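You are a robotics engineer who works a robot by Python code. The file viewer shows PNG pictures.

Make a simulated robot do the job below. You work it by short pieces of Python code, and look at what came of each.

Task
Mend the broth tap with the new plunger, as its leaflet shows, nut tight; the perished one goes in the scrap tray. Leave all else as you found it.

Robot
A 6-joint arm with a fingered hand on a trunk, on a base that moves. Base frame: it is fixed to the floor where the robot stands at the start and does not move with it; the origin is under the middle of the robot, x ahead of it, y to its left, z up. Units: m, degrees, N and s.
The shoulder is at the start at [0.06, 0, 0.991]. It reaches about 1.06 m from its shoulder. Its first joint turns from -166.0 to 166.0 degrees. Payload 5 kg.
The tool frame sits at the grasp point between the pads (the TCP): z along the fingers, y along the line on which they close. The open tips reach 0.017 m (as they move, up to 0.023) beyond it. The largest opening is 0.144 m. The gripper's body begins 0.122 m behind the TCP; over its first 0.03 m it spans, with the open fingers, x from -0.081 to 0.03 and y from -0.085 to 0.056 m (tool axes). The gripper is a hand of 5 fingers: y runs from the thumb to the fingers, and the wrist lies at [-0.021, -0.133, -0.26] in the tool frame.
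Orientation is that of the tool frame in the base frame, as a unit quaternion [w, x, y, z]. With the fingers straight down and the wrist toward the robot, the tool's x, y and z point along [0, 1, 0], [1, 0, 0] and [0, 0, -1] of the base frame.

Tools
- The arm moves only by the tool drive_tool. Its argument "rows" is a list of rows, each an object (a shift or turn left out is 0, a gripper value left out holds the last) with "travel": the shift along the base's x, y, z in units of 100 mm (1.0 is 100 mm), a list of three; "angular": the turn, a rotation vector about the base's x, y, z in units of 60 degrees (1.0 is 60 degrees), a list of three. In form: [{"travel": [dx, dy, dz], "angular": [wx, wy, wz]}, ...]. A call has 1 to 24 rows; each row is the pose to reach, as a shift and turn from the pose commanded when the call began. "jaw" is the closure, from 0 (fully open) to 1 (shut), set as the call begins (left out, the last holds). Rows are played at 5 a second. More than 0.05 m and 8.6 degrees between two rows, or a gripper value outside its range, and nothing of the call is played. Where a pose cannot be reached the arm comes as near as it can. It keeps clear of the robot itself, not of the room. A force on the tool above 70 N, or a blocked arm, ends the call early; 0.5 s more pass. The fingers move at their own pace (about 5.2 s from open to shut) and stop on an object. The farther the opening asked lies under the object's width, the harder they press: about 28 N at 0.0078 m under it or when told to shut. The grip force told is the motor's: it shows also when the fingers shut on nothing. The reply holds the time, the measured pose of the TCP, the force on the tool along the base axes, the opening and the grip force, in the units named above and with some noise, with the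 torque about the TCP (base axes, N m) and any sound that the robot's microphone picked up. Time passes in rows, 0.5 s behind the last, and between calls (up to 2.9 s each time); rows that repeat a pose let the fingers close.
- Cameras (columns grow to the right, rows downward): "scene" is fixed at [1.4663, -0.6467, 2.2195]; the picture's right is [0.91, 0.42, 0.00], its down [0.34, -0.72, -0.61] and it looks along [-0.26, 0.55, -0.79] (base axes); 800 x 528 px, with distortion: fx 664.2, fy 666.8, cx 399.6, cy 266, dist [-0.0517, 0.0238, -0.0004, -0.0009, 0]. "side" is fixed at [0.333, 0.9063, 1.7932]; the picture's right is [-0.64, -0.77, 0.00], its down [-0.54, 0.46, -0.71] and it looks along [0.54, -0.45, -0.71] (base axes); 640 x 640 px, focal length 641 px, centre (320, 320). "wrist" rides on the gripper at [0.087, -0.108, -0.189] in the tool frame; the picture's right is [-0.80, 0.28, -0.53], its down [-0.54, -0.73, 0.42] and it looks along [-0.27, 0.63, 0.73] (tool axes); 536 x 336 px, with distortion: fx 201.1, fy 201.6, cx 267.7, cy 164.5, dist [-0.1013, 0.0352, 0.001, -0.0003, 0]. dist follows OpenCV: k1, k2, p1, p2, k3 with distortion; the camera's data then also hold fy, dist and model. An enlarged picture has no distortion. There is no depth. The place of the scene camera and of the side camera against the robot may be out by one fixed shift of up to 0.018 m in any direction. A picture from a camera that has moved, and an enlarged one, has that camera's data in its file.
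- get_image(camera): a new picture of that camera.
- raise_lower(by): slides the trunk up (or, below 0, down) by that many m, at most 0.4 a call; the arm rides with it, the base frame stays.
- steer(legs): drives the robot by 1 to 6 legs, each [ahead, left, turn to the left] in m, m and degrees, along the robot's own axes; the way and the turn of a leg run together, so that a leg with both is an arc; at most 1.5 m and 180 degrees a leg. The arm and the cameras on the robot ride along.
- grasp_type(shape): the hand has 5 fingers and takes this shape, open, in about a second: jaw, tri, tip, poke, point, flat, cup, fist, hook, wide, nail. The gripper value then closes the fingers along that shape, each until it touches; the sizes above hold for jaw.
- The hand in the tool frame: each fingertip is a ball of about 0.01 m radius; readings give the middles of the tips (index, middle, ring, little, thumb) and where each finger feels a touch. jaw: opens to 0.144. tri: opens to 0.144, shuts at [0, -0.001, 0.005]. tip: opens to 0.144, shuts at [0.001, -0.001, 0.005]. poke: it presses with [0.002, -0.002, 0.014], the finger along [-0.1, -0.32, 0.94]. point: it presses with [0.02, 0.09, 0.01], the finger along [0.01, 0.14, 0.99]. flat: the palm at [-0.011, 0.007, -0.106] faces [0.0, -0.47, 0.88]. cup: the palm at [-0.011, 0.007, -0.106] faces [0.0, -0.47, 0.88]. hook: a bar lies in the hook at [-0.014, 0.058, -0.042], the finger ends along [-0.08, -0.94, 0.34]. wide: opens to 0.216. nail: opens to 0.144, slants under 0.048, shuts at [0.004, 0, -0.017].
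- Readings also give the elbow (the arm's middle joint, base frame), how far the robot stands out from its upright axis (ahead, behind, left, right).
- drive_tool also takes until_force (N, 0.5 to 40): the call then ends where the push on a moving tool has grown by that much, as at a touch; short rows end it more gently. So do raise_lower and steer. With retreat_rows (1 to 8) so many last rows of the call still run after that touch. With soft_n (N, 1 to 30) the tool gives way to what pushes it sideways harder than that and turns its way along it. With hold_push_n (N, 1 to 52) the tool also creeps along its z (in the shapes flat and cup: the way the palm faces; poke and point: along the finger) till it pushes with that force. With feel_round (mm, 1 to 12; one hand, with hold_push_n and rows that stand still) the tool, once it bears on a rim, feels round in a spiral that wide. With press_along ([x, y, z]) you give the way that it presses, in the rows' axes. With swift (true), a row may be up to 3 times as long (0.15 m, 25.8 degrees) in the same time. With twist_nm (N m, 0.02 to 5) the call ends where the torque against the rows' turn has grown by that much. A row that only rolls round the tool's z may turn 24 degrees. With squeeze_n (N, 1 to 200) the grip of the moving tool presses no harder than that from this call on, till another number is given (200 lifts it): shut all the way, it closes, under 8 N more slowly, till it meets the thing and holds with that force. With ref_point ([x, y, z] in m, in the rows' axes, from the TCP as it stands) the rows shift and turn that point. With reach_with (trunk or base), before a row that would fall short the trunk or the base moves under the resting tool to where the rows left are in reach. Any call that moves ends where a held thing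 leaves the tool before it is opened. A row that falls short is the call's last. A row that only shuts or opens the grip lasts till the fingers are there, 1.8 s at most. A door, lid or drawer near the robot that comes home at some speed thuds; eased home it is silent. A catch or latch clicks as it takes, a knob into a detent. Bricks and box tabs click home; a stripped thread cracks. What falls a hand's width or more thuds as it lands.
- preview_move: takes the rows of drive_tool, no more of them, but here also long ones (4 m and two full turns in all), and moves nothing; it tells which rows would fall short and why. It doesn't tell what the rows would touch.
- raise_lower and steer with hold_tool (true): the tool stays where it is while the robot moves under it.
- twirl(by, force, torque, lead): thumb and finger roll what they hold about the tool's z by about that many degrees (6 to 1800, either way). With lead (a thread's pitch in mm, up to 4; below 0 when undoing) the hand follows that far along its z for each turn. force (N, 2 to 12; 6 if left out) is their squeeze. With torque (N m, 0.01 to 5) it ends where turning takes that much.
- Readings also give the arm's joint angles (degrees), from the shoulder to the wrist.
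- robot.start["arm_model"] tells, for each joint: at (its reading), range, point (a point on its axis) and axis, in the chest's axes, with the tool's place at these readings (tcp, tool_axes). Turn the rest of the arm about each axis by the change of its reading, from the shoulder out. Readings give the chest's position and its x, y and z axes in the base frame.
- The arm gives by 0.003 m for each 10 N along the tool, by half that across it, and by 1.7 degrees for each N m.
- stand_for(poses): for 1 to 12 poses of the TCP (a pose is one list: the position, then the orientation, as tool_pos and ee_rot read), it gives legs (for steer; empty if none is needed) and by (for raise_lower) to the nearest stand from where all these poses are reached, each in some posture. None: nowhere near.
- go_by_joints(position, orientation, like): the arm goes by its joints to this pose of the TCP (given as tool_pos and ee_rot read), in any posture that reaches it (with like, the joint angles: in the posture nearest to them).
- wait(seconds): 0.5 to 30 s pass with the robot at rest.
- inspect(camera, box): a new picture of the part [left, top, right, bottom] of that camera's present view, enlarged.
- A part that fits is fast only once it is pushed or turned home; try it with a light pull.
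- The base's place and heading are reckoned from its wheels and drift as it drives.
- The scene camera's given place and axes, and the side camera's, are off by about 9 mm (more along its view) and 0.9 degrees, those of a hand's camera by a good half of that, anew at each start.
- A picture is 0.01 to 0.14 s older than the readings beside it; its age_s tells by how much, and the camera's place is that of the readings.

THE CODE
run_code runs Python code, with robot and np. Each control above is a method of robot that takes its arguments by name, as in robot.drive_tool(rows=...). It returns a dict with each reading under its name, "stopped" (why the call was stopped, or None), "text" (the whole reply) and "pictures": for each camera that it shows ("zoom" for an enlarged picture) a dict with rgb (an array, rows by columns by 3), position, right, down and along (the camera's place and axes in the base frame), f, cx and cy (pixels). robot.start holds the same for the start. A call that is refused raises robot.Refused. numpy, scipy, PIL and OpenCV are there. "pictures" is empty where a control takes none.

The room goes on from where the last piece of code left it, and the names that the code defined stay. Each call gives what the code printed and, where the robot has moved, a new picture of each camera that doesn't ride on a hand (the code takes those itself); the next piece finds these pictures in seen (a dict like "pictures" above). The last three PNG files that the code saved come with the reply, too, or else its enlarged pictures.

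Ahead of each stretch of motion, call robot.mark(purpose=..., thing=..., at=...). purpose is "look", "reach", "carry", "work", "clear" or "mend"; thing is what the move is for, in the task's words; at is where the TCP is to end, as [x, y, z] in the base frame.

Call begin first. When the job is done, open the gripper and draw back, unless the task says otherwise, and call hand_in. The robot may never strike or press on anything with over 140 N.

Request:
begin()

```text
The code runs in /workdir/runs/start0.
t: 0.0
tool_pos: [0.3834, -0.3336, 0.9403]
ee_rot: [0.0, 0.707, 0.707, 0.0]
contact_force: [0.2, 0.4, -0.2]
torque: [-0.03, -0.02, 0.0]
width: 0.1436
grip_force: 0.2
shape: jaw
fingertips: [[0.0082, 0.0808, 0.0045], [-0.0162, 0.0821, 0.006], [-0.0389, 0.0833, 0.0001], [-0.0606, 0.0794, -0.0257], [0.0001, -0.0834, 0.0031]]
joint angles: [61.7, -3.4, 0.0, 119.5, 25.2, 61.6, -101.2]
elbow: [0.0671, -0.0149, 1.345]
trunk travel left (down, up): [-0.4, 0.19]
robot x, y, heading: [0.0017, 0.0001, 0.2]
stands out: [0.492, 0.319, 0.319, 0.423]
chest position: [0.001, -0.0002, 0.9905]
chest axes: [[1.0, 0.0, -0.0002], [0.0, 1.0, 0.0004], [0.0002, -0.0004, 1.0]]
at 0 s; pictures: scene, side
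```

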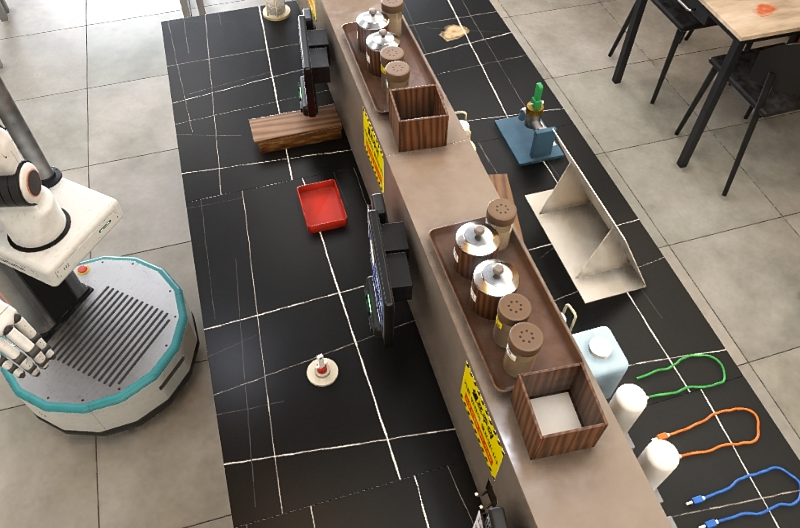

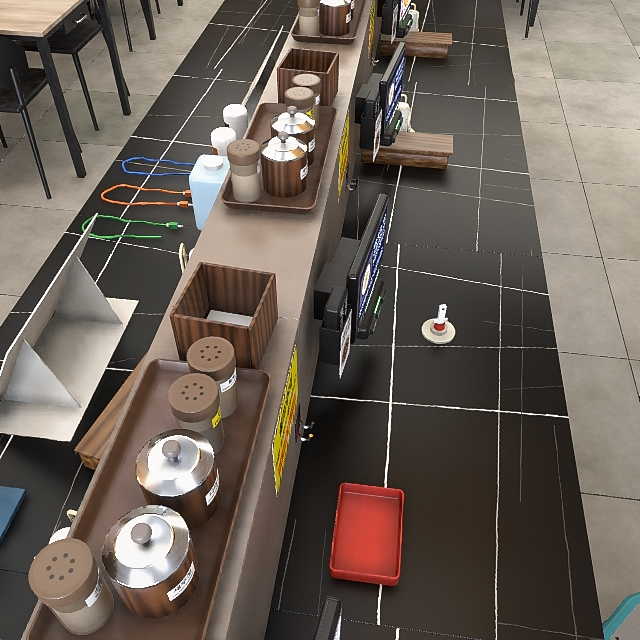

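```python
from PIL import Image
import json
print({k:(v if k not in('pictures',) else None) for k,v in robot.start.items()})
def save(p,name):
    Image.fromarray(np.asarray(p['rgb']).astype(np.uint8)).save(name)
for k,p in robot.start['pictures'].items():
    print(k,{a:b for a,b in p.items() if a!='rgb'})
r=robot.inspect(camera='scene',box=[470,60,620,190]); save(r['pictures']['zoom'],'a.png')
print({a:b for a,b in r['pictures']['zoom'].items() if a!='rgb'})
r=robot.inspect(camera='scene',box=[280,335,370,405]); save(r['pictures']['zoom'],'b.png')
r=robot.get_image(camera='wrist'); save(r['pictures']['wrist'],'c.png')
```

```text
{'stopped': None, 'text': 't: 0.0\ntool_pos: [0.3834, -0.3336, 0.9403]\nee_rot: [0.0, 0.707, 0.707, 0.0]\ncontact_force: [0.2, 0.4, -0.2]\ntorque: [-0.03, -0.02, 0.0]\nwidth: 0.1436\ngrip_force: 0.2\nshape: jaw\nfingertips: [[0.0082, 0.0808, 0.0045], [-0.0162, 0.0821, 0.006], [-0.0389, 0.0833, 0.0001], [-0.0606, 0.0794, -0.0257], [0.0001, -0.0834, 0.0031]]\njoint angles: [61.7, -3.4, 0.0, 119.5, 25.2, 61.6, -101.2]\nelbow: [0.0671, -0.0149, 1.345]\ntrunk travel left (down, up): [-0.4, 0.19]\nrobot x, y, heading: [0.0017, 0.0001, 0.2]\nstands out: [0.492, 0.319, 0.319, 0.423]\nchest position: [0.001, -0.0002, 0.9905]\nchest axes: [[1.0, 0.0, -0.0002], [0.0, 1.0, 0.0004], [0.0002, -0.0004, 1.0]]', 't': 0.0, 'tool_pos': [0.3834, -0.3336, 0.9403], 'ee_rot': [0.0, 0.707, 0.707, 0.0], 'contact_force': [0.2, 0.4, -0.2], 'torque': [-0.03, -0.02, 0.0], 'width': 0.1436, 'grip_force': 0.2, 'shape': 'jaw', 'fingertips': [[0.0082, 0.0808, 0.0045], [-0.0162, 0.0821, 0.006], [-0.0389, 0.0833, 0.0001], [-0.0606, 0.0794, -0.0257], [0.0001, -0.0834, 0.0031]], 'joint angles': [61.7, -3.4, 0.0, 119.5, 25.2, 61.6, -101.2], 'elbow': [0.0671, -0.0149, 1.345], 'trunk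 travel left (down, up)': [-0.4, 0.19], 'robot x, y, heading': [0.0017, 0.0001, 0.2], 'stands out': [0.492, 0.319, 0.319, 0.423], 'chest position': [0.001, -0.0002, 0.9905], 'chest axes': [[1.0, 0.0, -0.0002], [0.0, 1.0, 0.0004], [0.0002, -0.0004, 1.0]], 'pictures': None, 'arm_model': {'at': [61.73, -3.44, 0.0, 119.52, 25.24, 61.57, -101.16], 'range': [[-164.0, 164.0], [-84.0, 118.0], [0.0, 0.0], [2.0, 147.0], [-164.0, 164.0], [-164.0, 164.0], [-172.0, 172.0]], 'point': [[0.0598, 0.0003, -0.1714], [0.0598, 0.0004, 0.0003], [0.0568, 0.0061, 0.1062], [0.0682, -0.0152, 0.3557], [0.1322, -0.1342, 0.3332], [0.2509, -0.3549, 0.2107], [0.2931, -0.3549, 0.1548]], 'axis': [[0.0002, -0.0004, -1.0], [0.8807, 0.4737, 0.0], [0.0, 0.0, 0.0], [0.8807, 0.4737, 0.0], [0.4255, -0.7912, -0.4392], [0.9795, -0.1676, 0.112], [0.6019, -0.0003, -0.7985]], 'slides': [False, False, False, False, False, False, False], 'tcp': [0.3843, -0.3337, -0.0495], 'tool_axes': [[0.0, 1.0, -0.0004], [1.0, 0.0, 0.0002], [0.0002, -0.0004, -1.0]]}}
scene {'position': array([ 1.4663, -0.6467,  2.2195]), 'right': array([0.9056, 0.4241, 0.    ]), 'down': array([ 0.3367, -0.719 , -0.608 ]), 'along': array([-0.2579,  0.5506, -0.7939]), 'f': 664.2, 'cx': 399.6, 'cy': 266.0, 'fy': 666.8, 'dist': array([-0.0517,  0.0238, -0.0004, -0.0009,  0.    ]), 'model': 'radial', 'age_s': 0.045}
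wrist {'position': array([ 0.2771, -0.2468,  1.128 ]), 'right': array([ 0.2838, -0.7962,  0.5343]), 'down': array([-0.7255, -0.5427, -0.4234]), 'along': array([ 0.627 , -0.2674, -0.7316]), 'f': 201.1, 'cx': 267.7, 'cy': 164.5, 'fy': 201.6, 'dist': array([-0.1013,  0.0352,  0.001 , -0.0003,  0.    ]), 'model': 'radial', 'age_s': 0.024}
side {'position': array([0.333 , 0.9063, 1.7932]), 'right': array([-0.6438, -0.7652,  0.    ]), 'down': array([-0.5422,  0.4561, -0.7057]), 'along': array([ 0.54  , -0.4543, -0.7085]), 'f': 640.9, 'cx': 320.0, 'cy': 320.0, 'age_s': 0.032}
{'position': array([ 1.4663, -0.6467,  2.2195]), 'right': array([0.9056, 0.4241, 0.    ]), 'down': array([ 0.3367, -0.719 , -0.608 ]), 'along': array([-0.2579,  0.5506, -0.7939]), 'f': 2650.7, 'cx': -185.4, 'cy': 827.1, 'age_s': 0.045}
at 0 s; pictures: a.png, b.png, c.png
```

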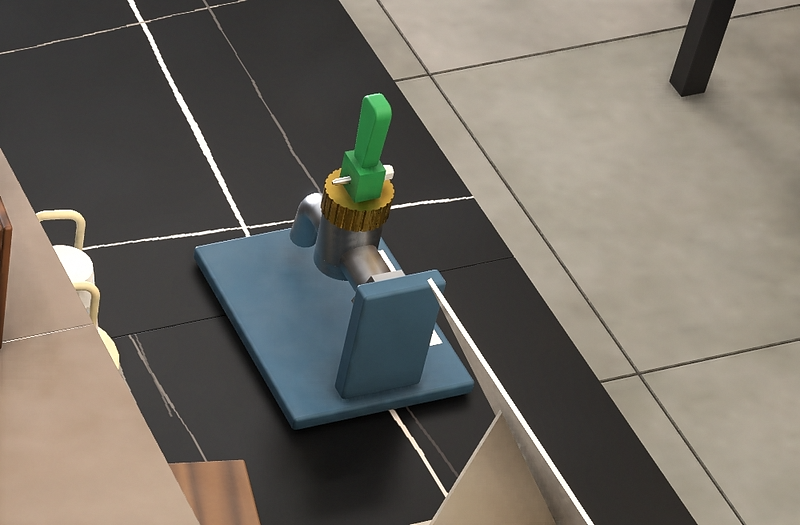

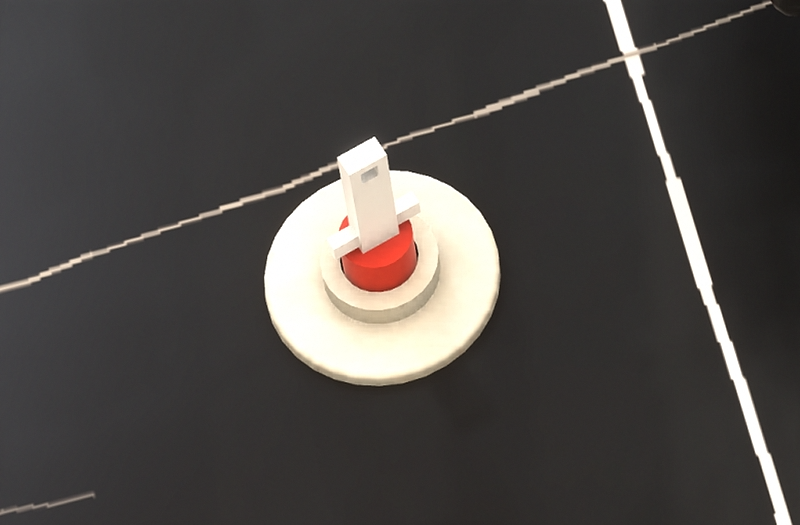

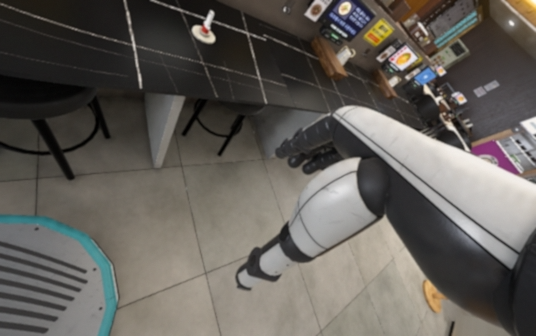

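```python
r=robot.inspect(camera='scene',box=[490,120,680,320]); save(r['pictures']['zoom'],'a.png')
r=robot.inspect(camera='side',box=[0,190,260,560]); save(r['pictures']['zoom'],'b.png')
r=robot.inspect(camera='side',box=[390,280,490,380]); save(r['pictures']['zoom'],'c.png')
```

```text
at 0 s; pictures: a.png, b.png, c.png
```

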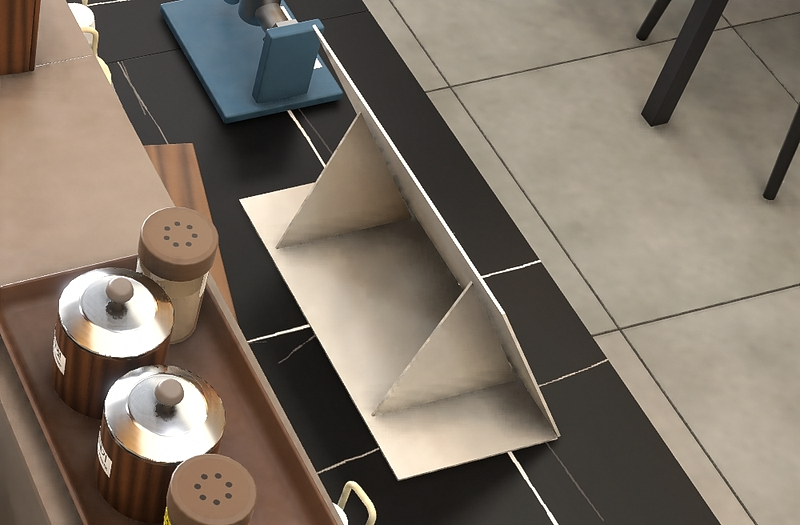

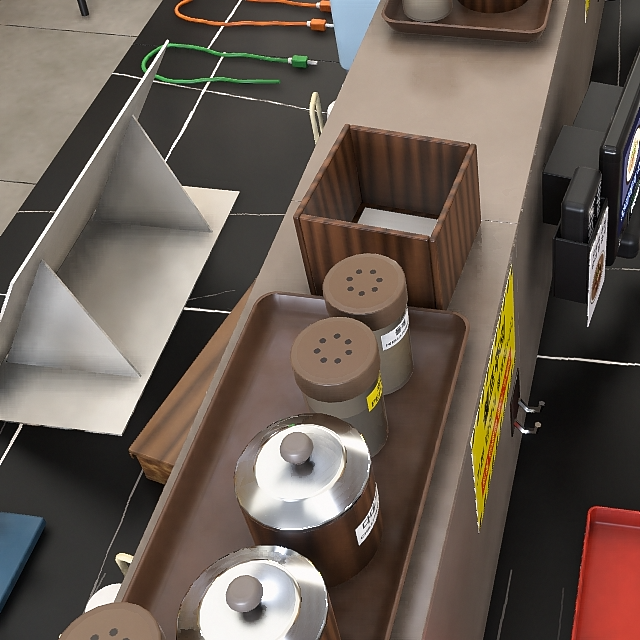

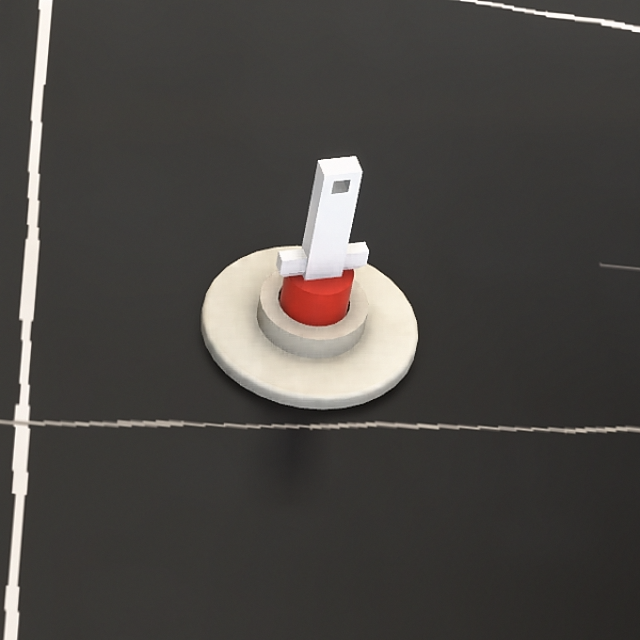

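```python
import cv2
def ray(p,u,v):
    f=p['f']; fy=p.get('fy',f)
    if 'dist' in p and p['dist'] is not None:
        K=np.array([[f,0,p['cx']],[0,fy,p['cy']],[0,0,1]],float)
        x,y=cv2.undistortPointsIter(np.array([[[u,v]]],float),K,np.array(p['dist'],float),None,None,(3,100,1e-9))[0,0]
    else:
        x=(u-p['cx'])/f; y=(v-p['cy'])/fy
    d=np.array(p['along'])+x*np.array(p['right'])+y*np.array(p['down'])
    return np.array(p['position'],float),d/np.linalg.norm(d)
def tri(*obs):
    A=np.zeros((3,3));b=np.zeros(3);R=[]
    for p,u,v in obs:
        o,d=ray(p,u,v);M=np.eye(3)-np.outer(d,d);A+=M;b+=M@o;R.append((o,M))
    x=np.linalg.solve(A,b)
    return x,[round(float(np.linalg.norm(M@(x-o))),4) for o,M in R]
def onz(p,u,v,z):
    o,d=ray(p,u,v);return o+d*(z-o[2])/d[2]
def proj(p,X):
    X=np.array(X,float)-p['position']; z=X@p['along'];x=X@p['right']/z;y=X@p['down']/z
    if 'dist' in p:
        k1,k2,p1,p2,k3=p['dist'];r2=x*x+y*y;s=1+k1*r2+k2*r2*r2+k3*r2**3
        x,y=x*s+2*p1*x*y+p2*(r2+2*x*x),y*s+p1*(r2+2*y*y)+2*p2*x*y
    return np.array([p['cx']+p['f']*x,p['cy']+p.get('fy',p['f'])*y])
np.set_printoptions(precision=4,suppress=True)
S=robot.start['pictures']['scene'];D=robot.start['pictures']['side'];W0=robot.start['pictures']['wrist']
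print('plunger top',tri((S,320.5,355.5),(D,443,305.5),(W0,211,11)))
print('dish',tri((S,322.5,372),(D,438.5,331)))
print('tray c',tri((S,297,185),(D,401,586)),tri((S,347,224),(D,340,482)),tri((S,308,234),(D,405,488)),tri((S,335,179),(D,329,578)))
print('leaflet base corner',tri((S,585,302),(D,138,300)), tri((S,526,195),(D,71,441)))
print('blue corner',tri((S,521,167),(D,25,488)))
for name,uv in dict(e1=(162,22),e2=(229,527),f1=(491,2),f2=(799,455),blue1=(496,121),blue2=(521,166),blue3=(564,157)).items():
    print(name,onz(S,*uv,0.76))
save(S,'a.png')
r=robot.inspect(camera='scene',box=[140,0,440,200]); save(r['pictures']['zoom'],'a.png')
r=robot.inspect(camera='wrist',box=[268,0,536,168]); save(r['pictures']['zoom'],'b.png')
r=robot.inspect(camera='scene',box=[270,160,380,250]); save(r['pictures']['zoom'],'c.png')
```

```text
plunger top (array([0.9529, 0.009 , 0.7935]), [0.0082, 0.0114, 0.0108])
dish (array([0.9472, 0.0149, 0.7067]), [0.0081, 0.0081])
tray c (array([0.573 , 0.526 , 0.7481]), [0.0047, 0.0047]) (array([0.783 , 0.4666, 0.7323]), [0.0097, 0.0097]) (array([0.6971, 0.3829, 0.7319]), [0.0088, 0.0088]) (array([0.6616, 0.6053, 0.7398]), [0.004, 0.004])
leaflet base corner (array([1.4953, 0.5082, 0.7102]), [0.0041, 0.0041]) (array([1.2159, 0.8158, 0.7135]), [0.0007, 0.0007])
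blue corner (array([1.1649, 0.9256, 0.7188]), [0.0028, 0.0028])
e1 [-0.3546  1.0547  0.76  ]
e2 [ 0.959  -0.4263  0.76  ]
f1 [0.7606 1.7273 0.76  ]
f2 [2.0617 0.2606 0.76  ]
blue1 [1.0262 1.0513 0.76  ]
blue2 [1.1703 0.8836 0.76  ]
blue3 [1.2815 0.9813 0.76  ]
at 0 s; pictures: a.png, b.png, c.png
```

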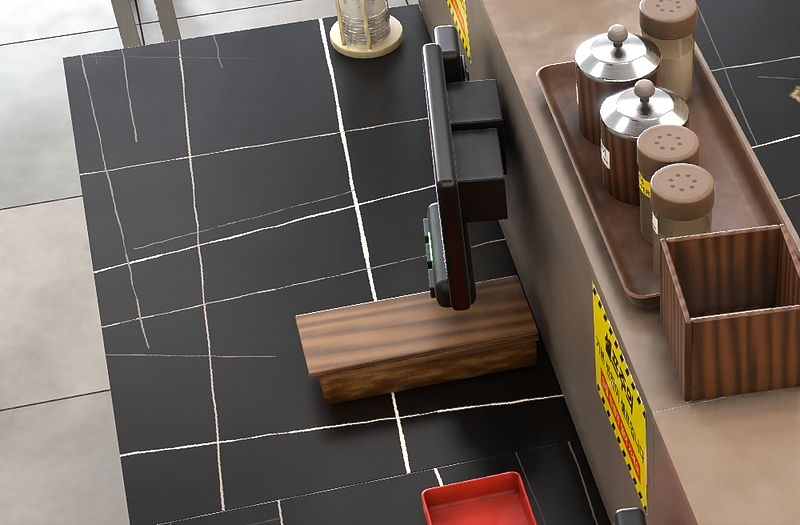

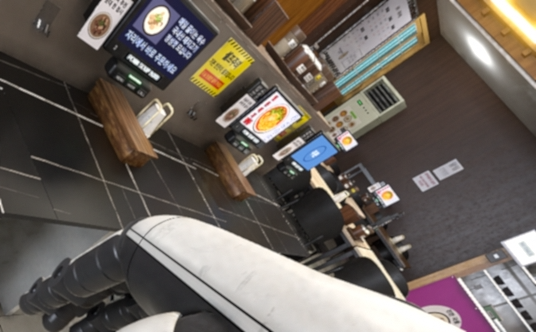

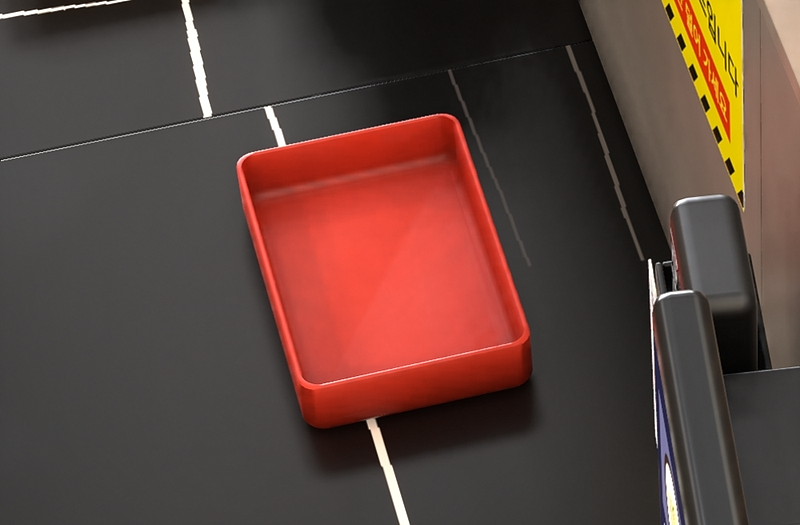

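```python
def projN(p,X):
    X=X-np.array(p['position']); z=X@p['along'];x=X@p['right']/z;y=X@p['down']/z
    bad=(z<=0.01)|(x*x+y*y>4.5)
    if 'dist' in p:
        k1,k2,p1,p2,k3=p['dist'];r2=x*x+y*y;s=1+k1*r2+k2*r2*r2+k3*r2**3
        x,y=x*s+2*p1*x*y+p2*(r2+2*x*x),y*s+p1*(r2+2*y*y)+2*p2*x*y
    u=p['cx']+p['f']*x;v=p['cy']+p.get('fy',p['f'])*y
    u[bad]=-10;v[bad]=-10
    return u,v
def ortho(p,z,x0,x1,y0,y1,res,ang=0,grid=0.5):
    # image: right = +a (rotated x), up = +b
    a=np.arange(x0,x1,res);b=np.arange(y1,y0,-res)
    A,B=np.meshgrid(a,b);c,s=np.cos(np.radians(ang)),np.sin(np.radians(ang))
    X=np.stack([A*c-B*s,A*s+B*c,np.full_like(A,z)],-1)
    u,v=projN(p,X.reshape(-1,3))
    im=cv2.remap(np.asarray(p['rgb']).astype(np.uint8),u.reshape(A.shape).astype(np.float32),v.reshape(A.shape).astype(np.float32),cv2.INTER_LINEAR)
    im=np.ascontiguousarray(im)
    if grid:
      for g in np.arange(np.ceil(x0/grid)*grid,x1,grid):
        i=int((g-x0)/res);cv2.line(im,(i,0),(i,im.shape[0]),(0,255,255),1);cv2.putText(im,'%.2f'%g,(i+2,12),0,0.4,(255,255,0),1)
      for g in np.arange(np.ceil(y0/grid)*grid,y1,grid):
        i=int((y1-g)/res);cv2.line(im,(0,i),(im.shape[1],i),(0,255,255),1);cv2.putText(im,'%.2f'%g,(2,i-2),0,0.4,(255,255,0),1)
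    return im
e1=onz(S,162,22,0.707);e2=onz(S,229,527,0.707);print(e1,e2,np.degrees(np.arctan2(*(e1-e2)[1::-1]))-90)
e1=onz(D,500,0,0.707);e2=onz(D,606,639,0.707);print(e1,e2,np.degrees(np.arctan2(*(e2-e1)[1::-1]))-90)
ANG=41.6
Image.fromarray(ortho(S,0.707,-1,3,-1.5,2.5,0.004,ANG)).save('a.png')
Image.fromarray(ortho(S,0.0,-1.5,4,-1.5,3.5,0.005,ANG)).save('b.png')
Image.fromarray(ortho(D,0.0,-1,4.5,-5,1,0.006,ANG)).save('c.png')
```

```text
[-0.4207  1.1165  0.707 ] [ 0.9406 -0.4183  0.707 ] 41.57274406783307
[ 2.2541 -1.8293  0.707 ] [0.3154 0.3234 0.707 ] 42.00744702234533
at 0 s; pictures: a.png, b.png, c.png
```

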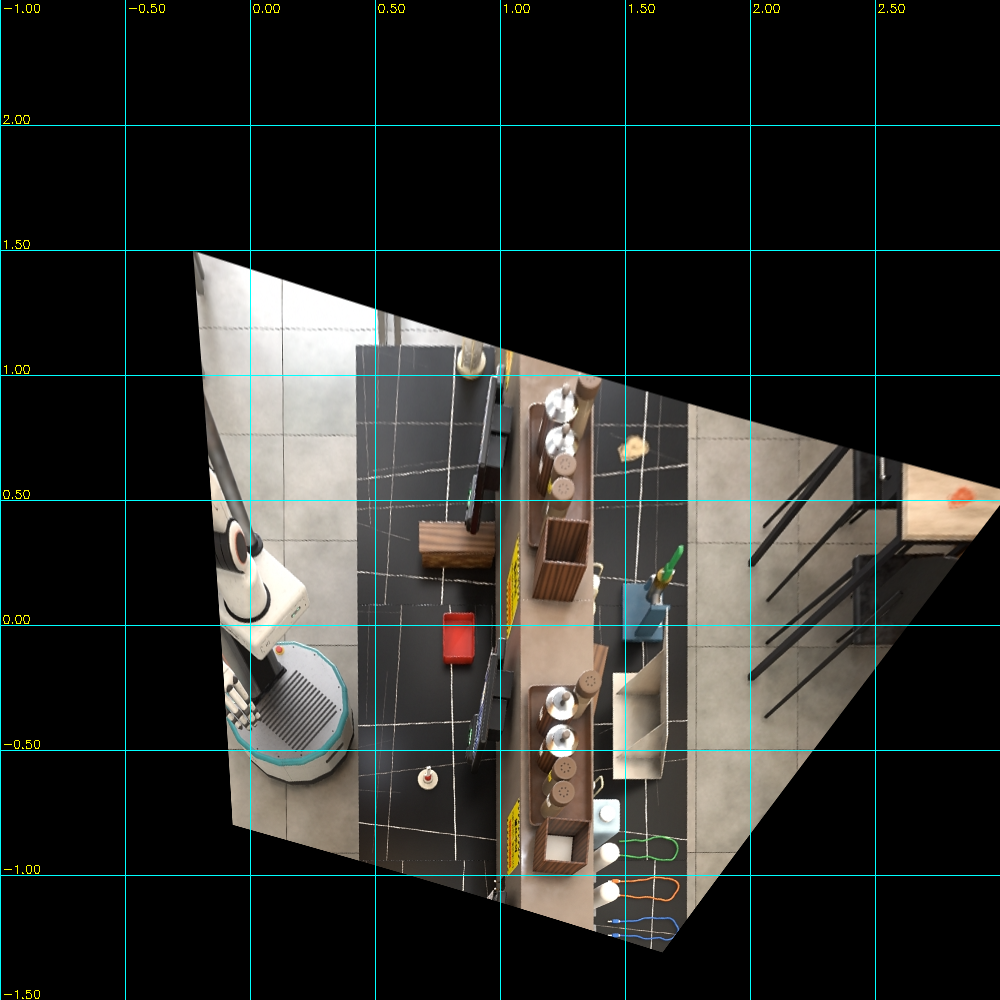

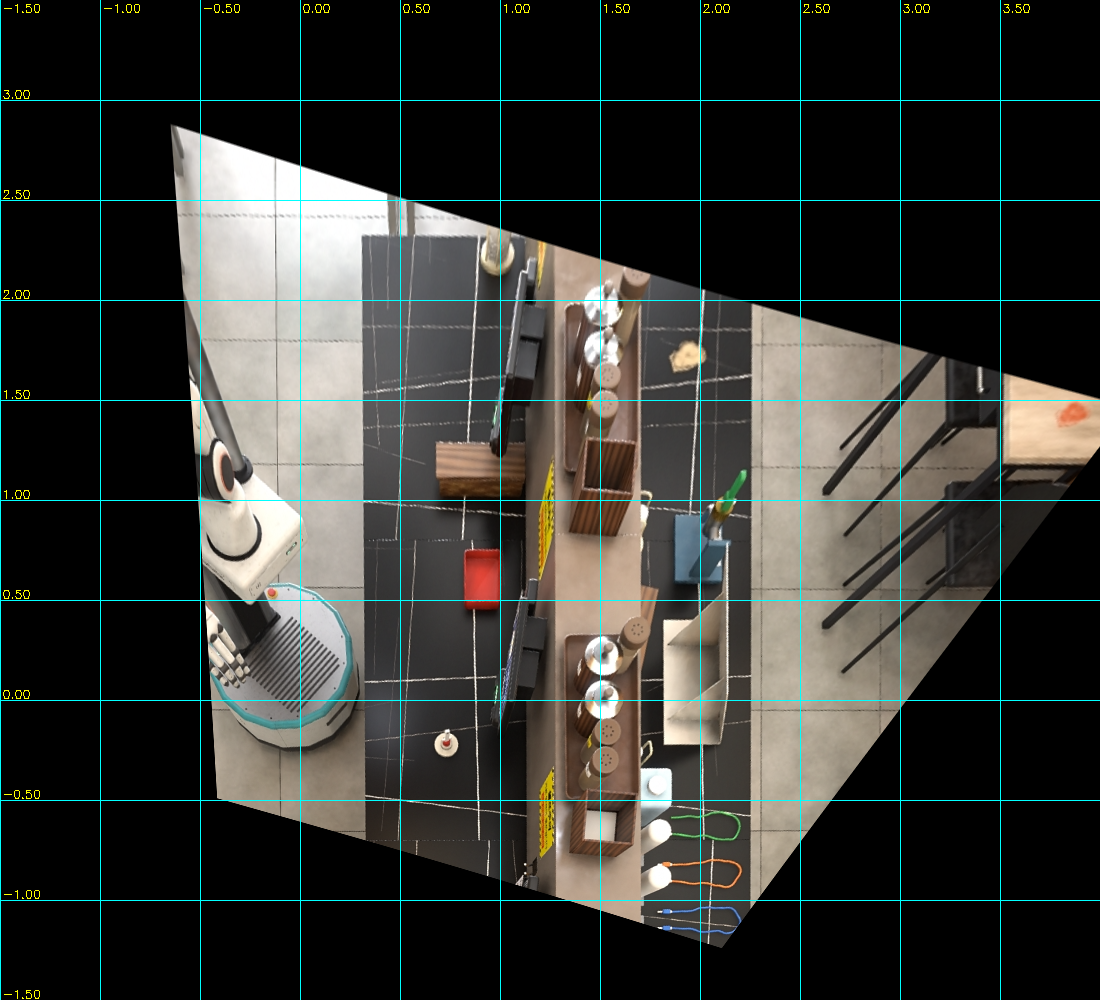

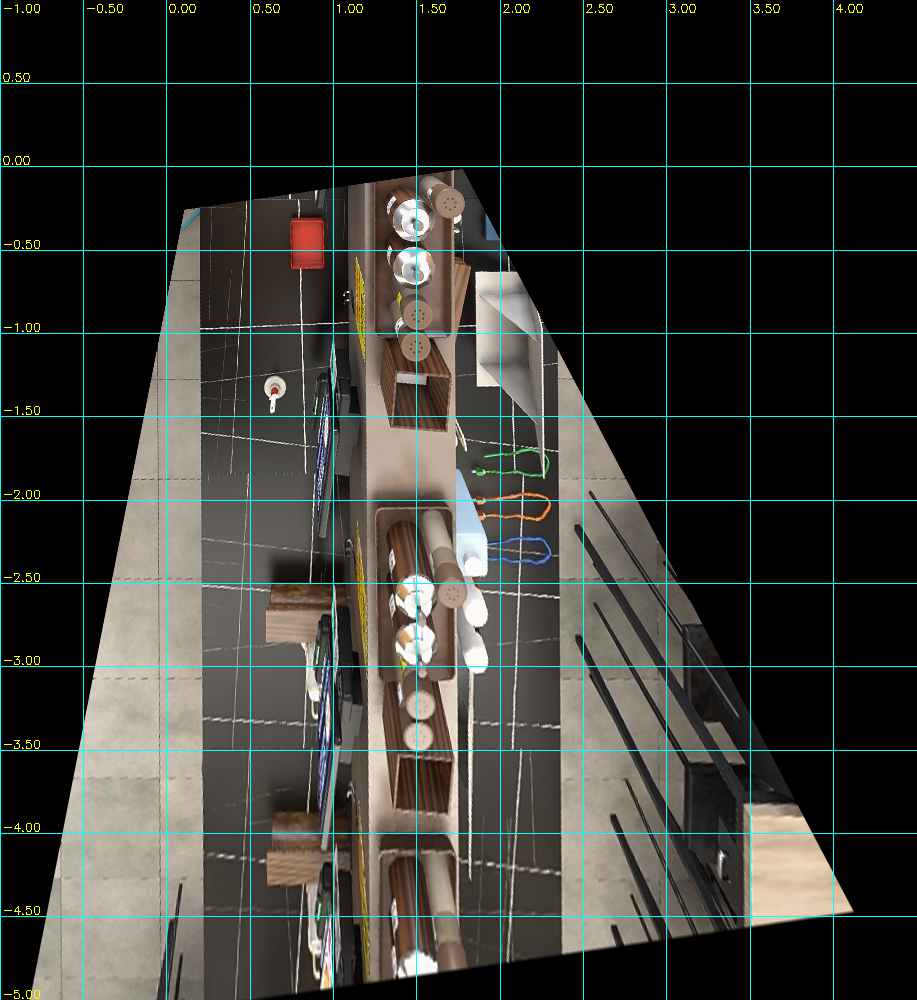

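```python
r=robot.inspect(camera='scene',box=[495,75,585,135]); Z1=r['pictures']['zoom'];save(Z1,'a.png');print(Z1['f'])
r=robot.inspect(camera='scene',box=[0,0,240,120]); save(r['pictures']['zoom'],'b.png')
r=robot.inspect(camera='scene',box=[0,60,260,450]); save(r['pictures']['zoom'],'c.png')
```

```text
5721.8
at 0 s; pictures: a.png, b.png, c.png
```

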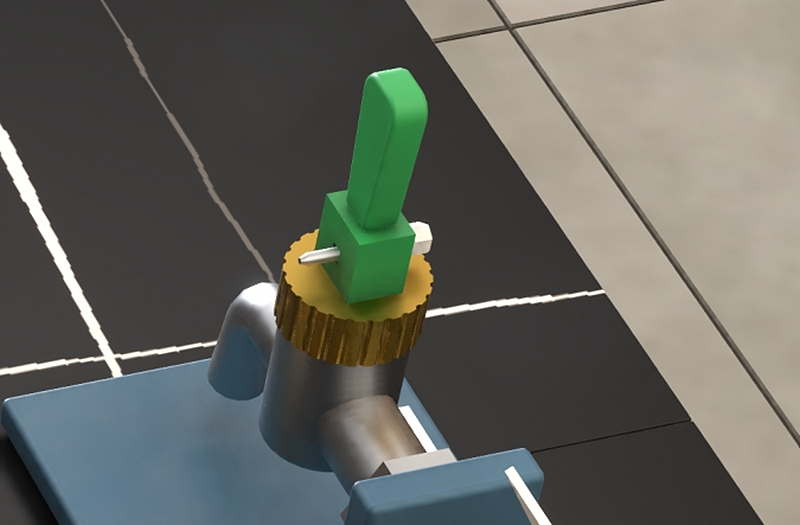

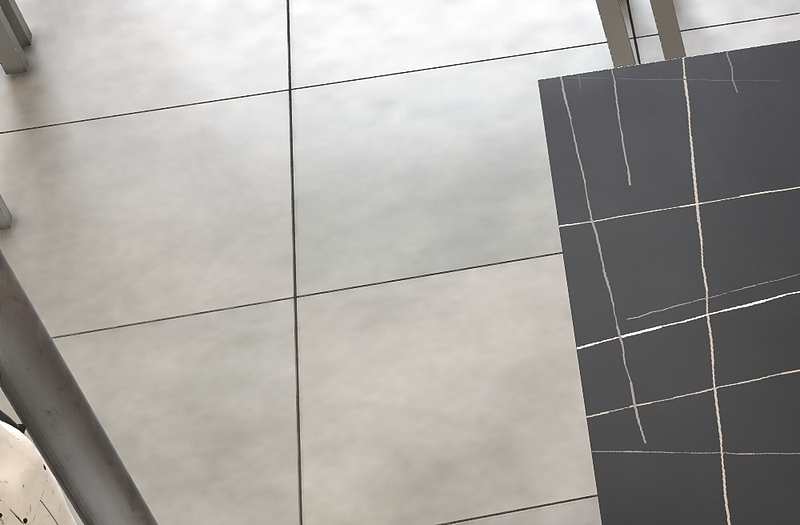

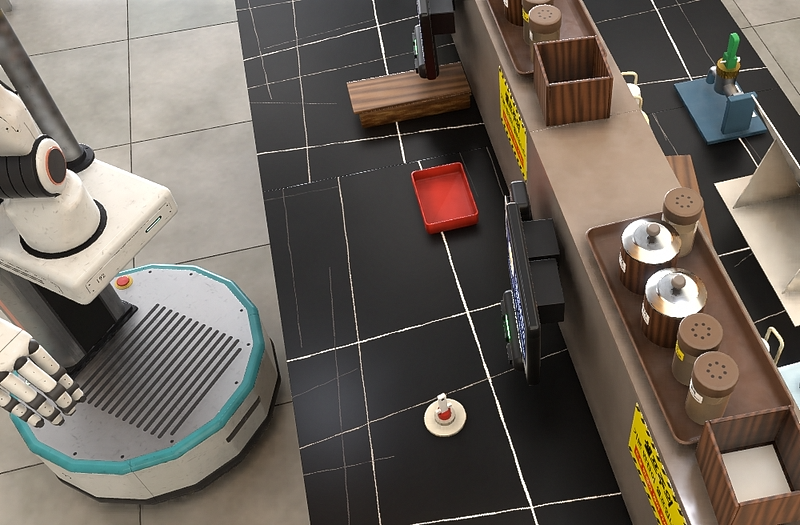

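```python
from scipy.spatial.transform import Rotation as Rot
r=robot.inspect(camera='scene',box=[287,345,357,391]); Z1=r['pictures']['zoom'];save(Z1,'a.png');print(Z1['f'])
r=robot.inspect(camera='side',box=[410,295,468,353]); Z2=r['pictures']['zoom'];save(Z2,'b.png');print(Z2['f'])
r=robot.inspect(camera='wrist',box=[0,0,300,200]); Z3=r['pictures']['zoom'];save(Z3,'c.png');print(Z3['f'],Z3['rgb'].shape)
print(r.keys()); print(r['text'])
```

```text
7553.9
7071.9
311.5 (332, 536, 3)
dict_keys(['stopped', 'text', '1.55 times; it has an f, cx and cy of its own', 'pictures'])
1.55 times; it has an f, cx and cy of its own
at 0 s; pictures: a.png, b.png, c.png
```

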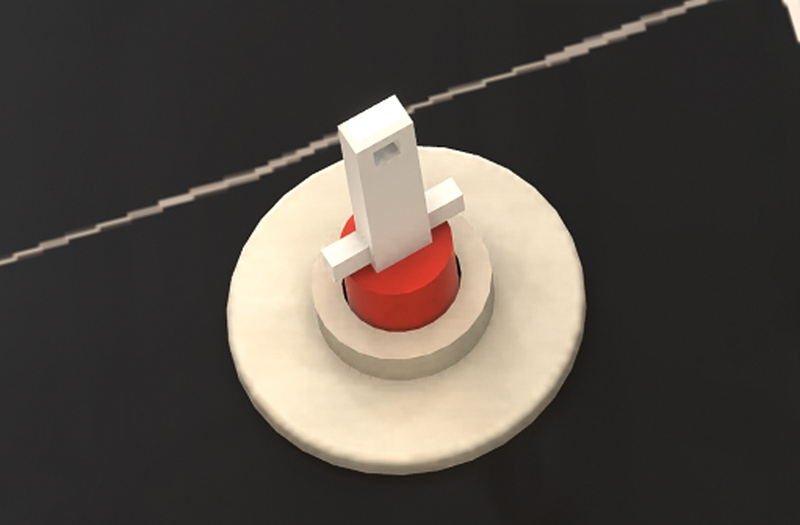

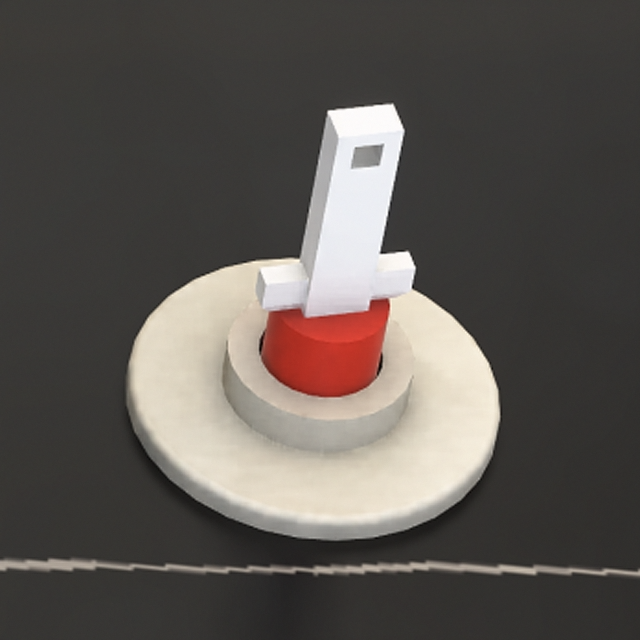

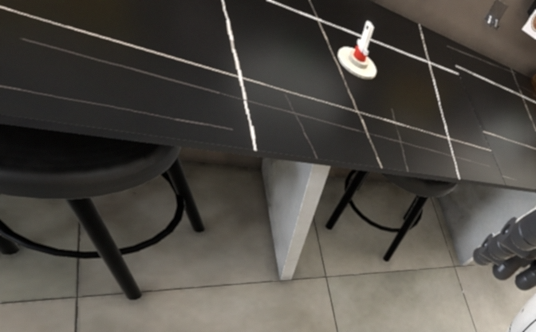

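```python
# stem top corners: scene (339,126),(395,96),(412,121),(356,152); side (328,110),(394,103),(403,131),(337,138)
pairs=[((339,126),(403,131)),((395,96),(337,138)),((412,121),(328,110)),((356,152),(394,103))]
T=[tri((Z1,*a),(Z2,*b)) for a,b in pairs]
for t in T: print(t)
zt=np.mean([t[0][2] for t in T])
for Z,i in((Z1,0),(Z2,1)):
    P=np.array([onz(Z,*p[i],zt) for p in pairs]);e=(P[1]-P[0]+P[2]-P[3])/2;f=(P[0]-P[3]+P[1]-P[2])/2
    print(P.mean(0),np.linalg.norm(e),np.degrees(np.arctan2(e[1],e[0])),np.linalg.norm(f))
# wings
print(tri((Z1,321,251),(Z2,415,266)),tri((Z1,463,195),(Z2,259,268)))
print('dish top centre',tri((Z1,406,304),(Z2,314,388)))
print('cup top centre',tri((Z1,396,243),(Z2,330,302)))
AM=robot.start['arm_model']
AT=np.array(AM['at']);PT=np.array(AM['point']);AX=np.array(AM['axis']);RG=np.array(AM['range'])
def fk(q,full=False):
    R=np.eye(3);t=np.zeros(3);pts=[]
    for i in range(7):
        pts.append(R@PT[i]+t)
        if i==2: continue
        Ri=Rot.from_rotvec(AX[i]/np.linalg.norm(AX[i])*np.radians(q[i]-AT[i])).as_matrix()
        t=t+R@(PT[i]-Ri@PT[i]);R=R@Ri
    p=R@np.array(AM['tcp'])+t;Rt=R@np.array(AM['tool_axes']).T
    return (p,Rt,pts) if full else (p,Rt)
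from scipy.optimize import least_squares
IDX=[0,1,3,4,5,6]
def ik(p,R,q0):
    def f(x):
        q=np.zeros(7);q[IDX]=x;pp,RR=fk(q)
        return np.r_[(pp-p)*3,Rot.from_matrix(RR@R.T).as_rotvec()]
    s=least_squares(f,np.array(q0)[IDX],method='lm');q=np.zeros(7);q[IDX]=s.x
    return q,np.linalg.norm(s.fun)
def Rz(d): return Rot.from_euler('z',d,degrees=True).as_matrix()
R0=np.array([[0,1,0],[1,0,0],[0,0,-1.]]).T
def Rdown(yaw): return Rz(yaw)@R0     # tool y points along yaw
def ab(P): 
    return Rz(-ANG)@np.array(P,float)
def xy(a,b,z=0.): return Rz(ANG)@np.array([a,b,z],float)
for yaw in range(-180,181,30):
    q=AT.copy()
    for y in np.linspace(0,yaw,10):
        q,e=ik(np.array([0.6,0,-0.12]),Rdown(y),q)
    print(yaw,q.round(0),round(e,4))
```

```text
(array([0.9407, 0.0116, 0.7884]), [0.0078, 0.0078])
(array([0.948 , 0.0234, 0.7883]), [0.0078, 0.0078])
(array([0.9545, 0.0192, 0.7889]), [0.0078, 0.0078])
(array([0.9473, 0.0073, 0.7889]), [0.0077, 0.0077])
[0.9413 0.0109 0.7887] 0.01379446716543828 58.172963100022955 0.007532292443006662
[0.9538 0.0201 0.7887] 0.013963568149509656 58.4516776114907 0.00831340857232457
(array([0.9372, 0.0022, 0.7459]), [0.0083, 0.0083]) (array([0.9582, 0.0278, 0.7456]), [0.0079, 0.0079])
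dish top centre (array([0.9477, 0.0147, 0.7091]), [0.0083, 0.0083])
cup top centre (array([0.9474, 0.0154, 0.7358]), [0.0081, 0.0081])
-180 [ -2.  43.   0.  65. -53. 140. 128.] 0.0
-150 [ -7.  39.   0.  72. -61. 130. 111.] 0.0
-120 [-12.  31.   0.  85. -62. 111. 102.] 0.0
-90 [-14.  21.   0. 100. -63.  88.  94.] 0.0
-60 [-13.  11.   0. 113. -63.  62.  84.] 0.0
-30 [ -7.   4.   0. 122. -54.  35.  62.] 0.0
0 [  3.   2.   0. 124.   2.  19. -14.] 0.0
30 [ 11.   8.   0. 118.  35.  39. -85.] 0.0
60 [  14.   17.    0.  105.   27.   65. -118.] 0.0
90 [  13.   27.    0.   91.   11.   90. -144.] 0.0
120 [  10.   36.    0.   76.   -9.  113. -172.] 0.0
150 [   4.   42.    0.   66.  -33.  132. -203.] 0.0
180 [  -2.   43.    0.   65.  -53.  140. -232.] 0.0
at 0 s; pictures: none, as the robot has not moved
```

```python
def Rq(q): return Rot.from_quat([q[1],q[2],q[3],q[0]]).as_matrix()
def qR(R):
    x,y,z,w=Rot.from_matrix(R).as_quat();return [float(w),float(x),float(y),float(z)]
class St: pass
st=St();st.p=np.array(robot.start['tool_pos']);st.R=Rq(robot.start['ee_rot']);st.last=robot.start
def yawof(R): return np.degrees(np.arctan2(R[1,1],R[0,1]))
def brief(r):
    R=Rq(r['ee_rot'])
    print('t',r['t'],'stop',r['stopped'],'pos',r['tool_pos'],'yaw %.1f'%yawof(R),'z',R[:,2].round(3),'F',r['contact_force'],'T',r['torque'],'w',r['width'],'g',r['grip_force'],'q',r['joint angles'])
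    known=set(robot.start.keys())
    ex={k:v for k,v in r.items() if k not in known}
    if ex: print('   ',ex)
def sync(r):
    st.p=np.array(r['tool_pos']);st.R=Rq(r['ee_rot']);st.last=r
def mkpath(way,step=0.04,astep=7.5,ease=True,p0=None,R0_=None):
    P=[st.p if p0 is None else p0];RR=[st.R if R0_ is None else R0_]
    for p,R in way:
        P.append(np.array(p,float));RR.append(RR[-1] if R is None else R)
    L=[max(np.linalg.norm(P[i+1]-P[i])/step,np.degrees(Rot.from_matrix(RR[i+1]@RR[i].T).magnitude())/astep,1e-6) for i in range(len(way))]
    C=np.r_[0,np.cumsum(L)];tot=C[-1]
    if ease and tot>1.5:
        n=int(np.ceil(tot+1));w=np.ones(n);w[0]=w[-1]=0.5
    else:
        n=max(1,int(np.ceil(tot-1e-6)));w=np.ones(n)
    out=[]
    for s in np.cumsum(w)/w.sum()*tot:
        i=min(np.searchsorted(C,s-1e-9)-1,len(L)-1);i=max(i,0);f=min((s-C[i])/L[i],1)
        out.append((P[i]+f*(P[i+1]-P[i]),Rot.from_rotvec(f*Rot.from_matrix(RR[i+1]@RR[i].T).as_rotvec()).as_matrix()@RR[i]))
    return out
def rowsof(path):
    return [{'travel':[float(x) for x in (p-st.p)*10],'angular':[float(x) for x in np.degrees(Rot.from_matrix(R@st.R.T).as_rotvec())/60]} for p,R in path]
def play(path,quiet=False,**kw):
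    i=0
    while i<len(path):
        n=min(24,len(path)-i)
        while n>1 and max(np.degrees(Rot.from_matrix(R@st.R.T).magnitude()) for p,R in path[i:i+n])>170: n-=1
        ch=path[i:i+n];i+=n
        r=robot.drive_tool(rows=rowsof(ch),**kw);st.last=r
        if r['stopped'] or any(k in kw for k in('soft_n','hold_push_n')) or np.linalg.norm(np.array(r['tool_pos'])-ch[-1][0])>0.012:
            sync(r)
            if r['stopped']: break
        else: st.p,st.R=ch[-1][0].copy(),ch[-1][1].copy()
    if not quiet: brief(r)
    return r
def go(*way,step=0.04,astep=7.5,ease=True,hold=0,**kw):
    path=mkpath(way,step,astep,ease);path+= [path[-1]]*hold
    return play(path,**kw)
def jaw_for(w): return float(np.clip(1-w/0.144,0,1))
def L(p): return [round(float(x),4) for x in p]
PL=np.array([0.9476,0.0155,0.7887]);YP=-31.7
robot.mark(purpose='reach',thing='new plunger',at=L(PL+[0,0,-0.012]))
r=robot.grasp_type(shape='tip');print(r['text'])
r=robot.steer(legs=[[0.166,-0.187,0]]);print(r['text']);sync(r)
r=go((PL+[0,0,0.10],Rdown(YP)),jaw=jaw_for(0.05));print(r['text'],r['pictures'].keys())
Wa=robot.get_image(camera='wrist')['pictures']['wrist'];save(Wa,'a.png')
```

```text
t: 0.9
tool_pos: [0.3832, -0.3336, 0.9404]
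ee_rot: [0.0, 0.708, 0.707, 0.0]
contact_force: [-0.2, -0.8, 0.5]
torque: [-0.06, 0.03, 0.0]
width: 0.1404
grip_force: 0.1
shape: tip
fingertips: [[-0.0001, 0.0762, 0.0058], [-0.0131, -0.0052, -0.0601], [-0.0365, -0.0102, -0.076], [-0.0518, -0.0137, -0.08], [0.0001, -0.0834, 0.0031]]
joint angles: [61.7, -3.5, 0.0, 119.6, 25.3, 61.5, -101.1]
elbow: [0.0693, -0.0169, 1.346]
trunk travel left (down, up): [-0.4, 0.19]
robot x, y, heading: [0.0017, 0.0001, 0.2]
stands out: [0.474, 0.319, 0.319, 0.423]
chest position: [0.001, -0.0002, 0.9905]
chest axes: [[1.0, 0.0, -0.0002], [0.0, 1.0, 0.0004], [0.0002, -0.0004, 1.0]]
t: 3.0
tool_pos: [0.5484, -0.5199, 0.9396]
ee_rot: [-0.001, 0.706, 0.708, 0.0]
contact_force: [0.8, 0.7, 0.8]
torque: [0.03, -0.02, 0.01]
width: 0.1404
grip_force: 0.1
shape: tip
fingertips: [[-0.0001, 0.0762, 0.0058], [-0.0126, -0.0058, -0.0671], [-0.0357, -0.0099, -0.0789], [-0.0507, -0.012, -0.0881], [0.0001, -0.0834, 0.0031]]
joint angles: [61.8, -3.4, 0.0, 119.4, 25.2, 61.6, -101.2]
elbow: [0.2324, -0.1996, 1.346]
trunk travel left (down, up): [-0.4, 0.19]
robot x, y, heading: [0.163, -0.1843, 0.0]
stands out: [0.474, 0.319, 0.319, 0.424]
chest position: [0.164, -0.1868, 0.9911]
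chest axes: [[1.0, 0.0027, -0.0002], [-0.0027, 1.0, 0.0005], [0.0002, -0.0005, 1.0]]
t 7.7 stop None pos [0.9482, 0.016, 0.8889] yaw -31.4 z [-0.004  0.003 -1.   ] F [0.6, -0.5, -0.3] T [0.01, -0.03, -0.02] w 0.0505 g 0.1 q [-22.7, 38.0, 0.0, 70.6, -54.2, 63.3, 55.0]
    {"joints allow a turn about the tool's z of": [40.0, -120.0]}
t: 7.7
tool_pos: [0.9482, 0.016, 0.8889]
ee_rot: [-0.002, 0.872, 0.489, -0.001]
contact_force: [0.6, -0.5, -0.3]
torque: [0.01, -0.03, -0.02]
width: 0.0505
grip_force: 0.1
shape: tip
fingertips: [[-0.0001, 0.0353, 0.005], [-0.013, -0.0052, -0.0661], [-0.0341, -0.0095, -0.0782], [-0.0507, -0.012, -0.0881], [-0.0004, -0.0363, 0.0036]]
joint angles: [-22.7, 38.0, 0.0, 70.6, -54.2, 63.3, 55.0]
elbow: [0.4547, -0.088, 1.2468]
joints allow a turn about the tool's z of: [40.0, -120.0]
trunk travel left (down, up): [-0.4, 0.19]
robot x, y, heading: [0.163, -0.1844, 0.0]
stands out: [0.853, 0.319, 0.36, 0.319]
chest position: [0.1645, -0.1852, 0.9914]
chest axes: [[1.0, 0.0027, -0.0016], [-0.0027, 1.0, -0.0011], [0.0016, 0.0011, 1.0]] dict_keys([])
at 8 s; pictures: scene, side, a.png
```

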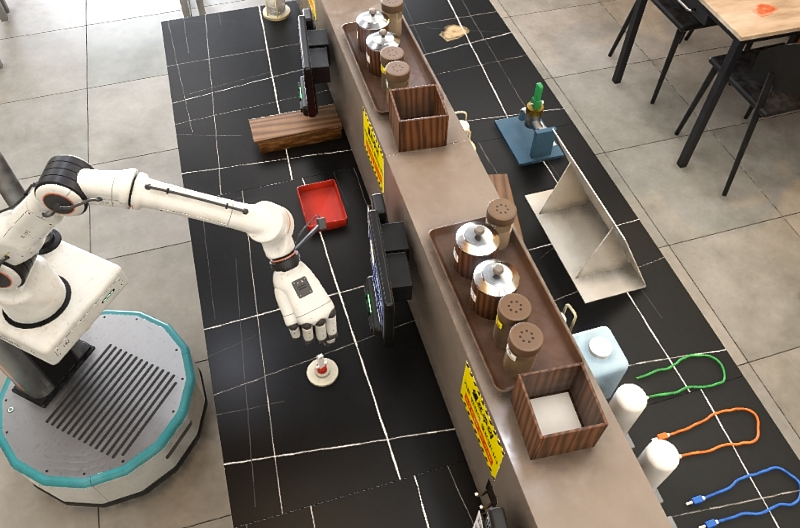

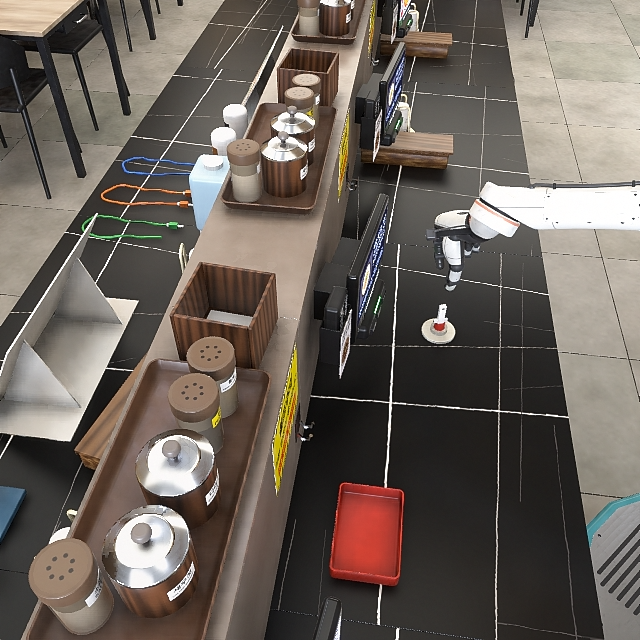

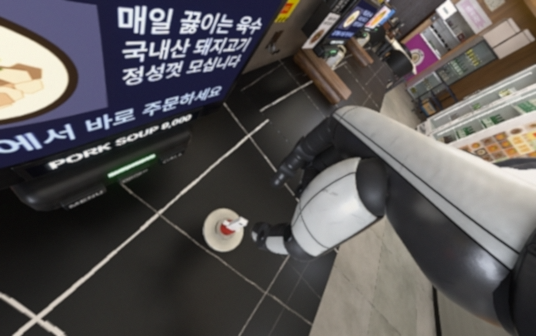

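```python
def zoom(cam,X,half,name=None,ref=None):
    p=ref if ref is not None else (S if cam=='scene' else D if cam=='side' else robot.get_image(camera='wrist')['pictures']['wrist'])
    u,v=proj(p,X) if len(X)==3 else X
    H,Wd=p['rgb'].shape[:2];hh=half*H/Wd
    u=np.clip(u,half,Wd-half);v=np.clip(v,hh,H-hh)
    z=robot.inspect(camera=cam,box=[int(round(u-half)),int(round(v-hh)),int(round(u+half)),int(round(v+hh))])['pictures']['zoom']
    if name: save(z,name)
    return z
def up(p,k=2):
    q=dict(p);q['rgb']=cv2.resize(np.asarray(p['rgb']).astype(np.uint8),None,fx=k,fy=k,interpolation=cv2.INTER_CUBIC)
    q['f']=p['f']*k;q['cx']=p['cx']*k;q['cy']=p['cy']*k
    if 'fy' in p:q['fy']=p['fy']*k
    return q
ra=st.last
Za=up(zoom('wrist',(250,212),70));save(Za,'a.png')
Zb=zoom('scene',(320,345),60,'b.png')
Zc=zoom('side',(447,300),45,'c.png')
def tips(r): return np.array(r['tool_pos'])+np.array(r['fingertips'])@Rq(r['ee_rot']).T
for Z in(Za,Zb,Zc): print(Z['f'],proj(Z,tips(ra)[0]),proj(Z,tips(ra)[4]),proj(Z,PL))
print({k:v for k,v in Za.items() if k!='rgb'})
```

```text
1464.6 [712.2262 126.3163] [586.1276 522.4809] [413.9284 424.0413]
4353.2 [446.2207 266.8504] [346.9977 121.8093] [419.816  329.0746]
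4557.5 [324.705   64.8744] [396.1681 214.4235] [316.7822 365.7346]
{'position': array([0.9034, 0.1461, 1.0776]), 'right': array([-0.1735, -0.8288,  0.5319]), 'down': array([-0.9029, -0.0817, -0.4219]), 'along': array([ 0.3933, -0.5535, -0.7342]), 'f': 1464.6, 'cx': 671.6, 'cy': -25.6, 'age_s': 0.044}
at 8 s; pictures: a.png, b.png, c.png
```

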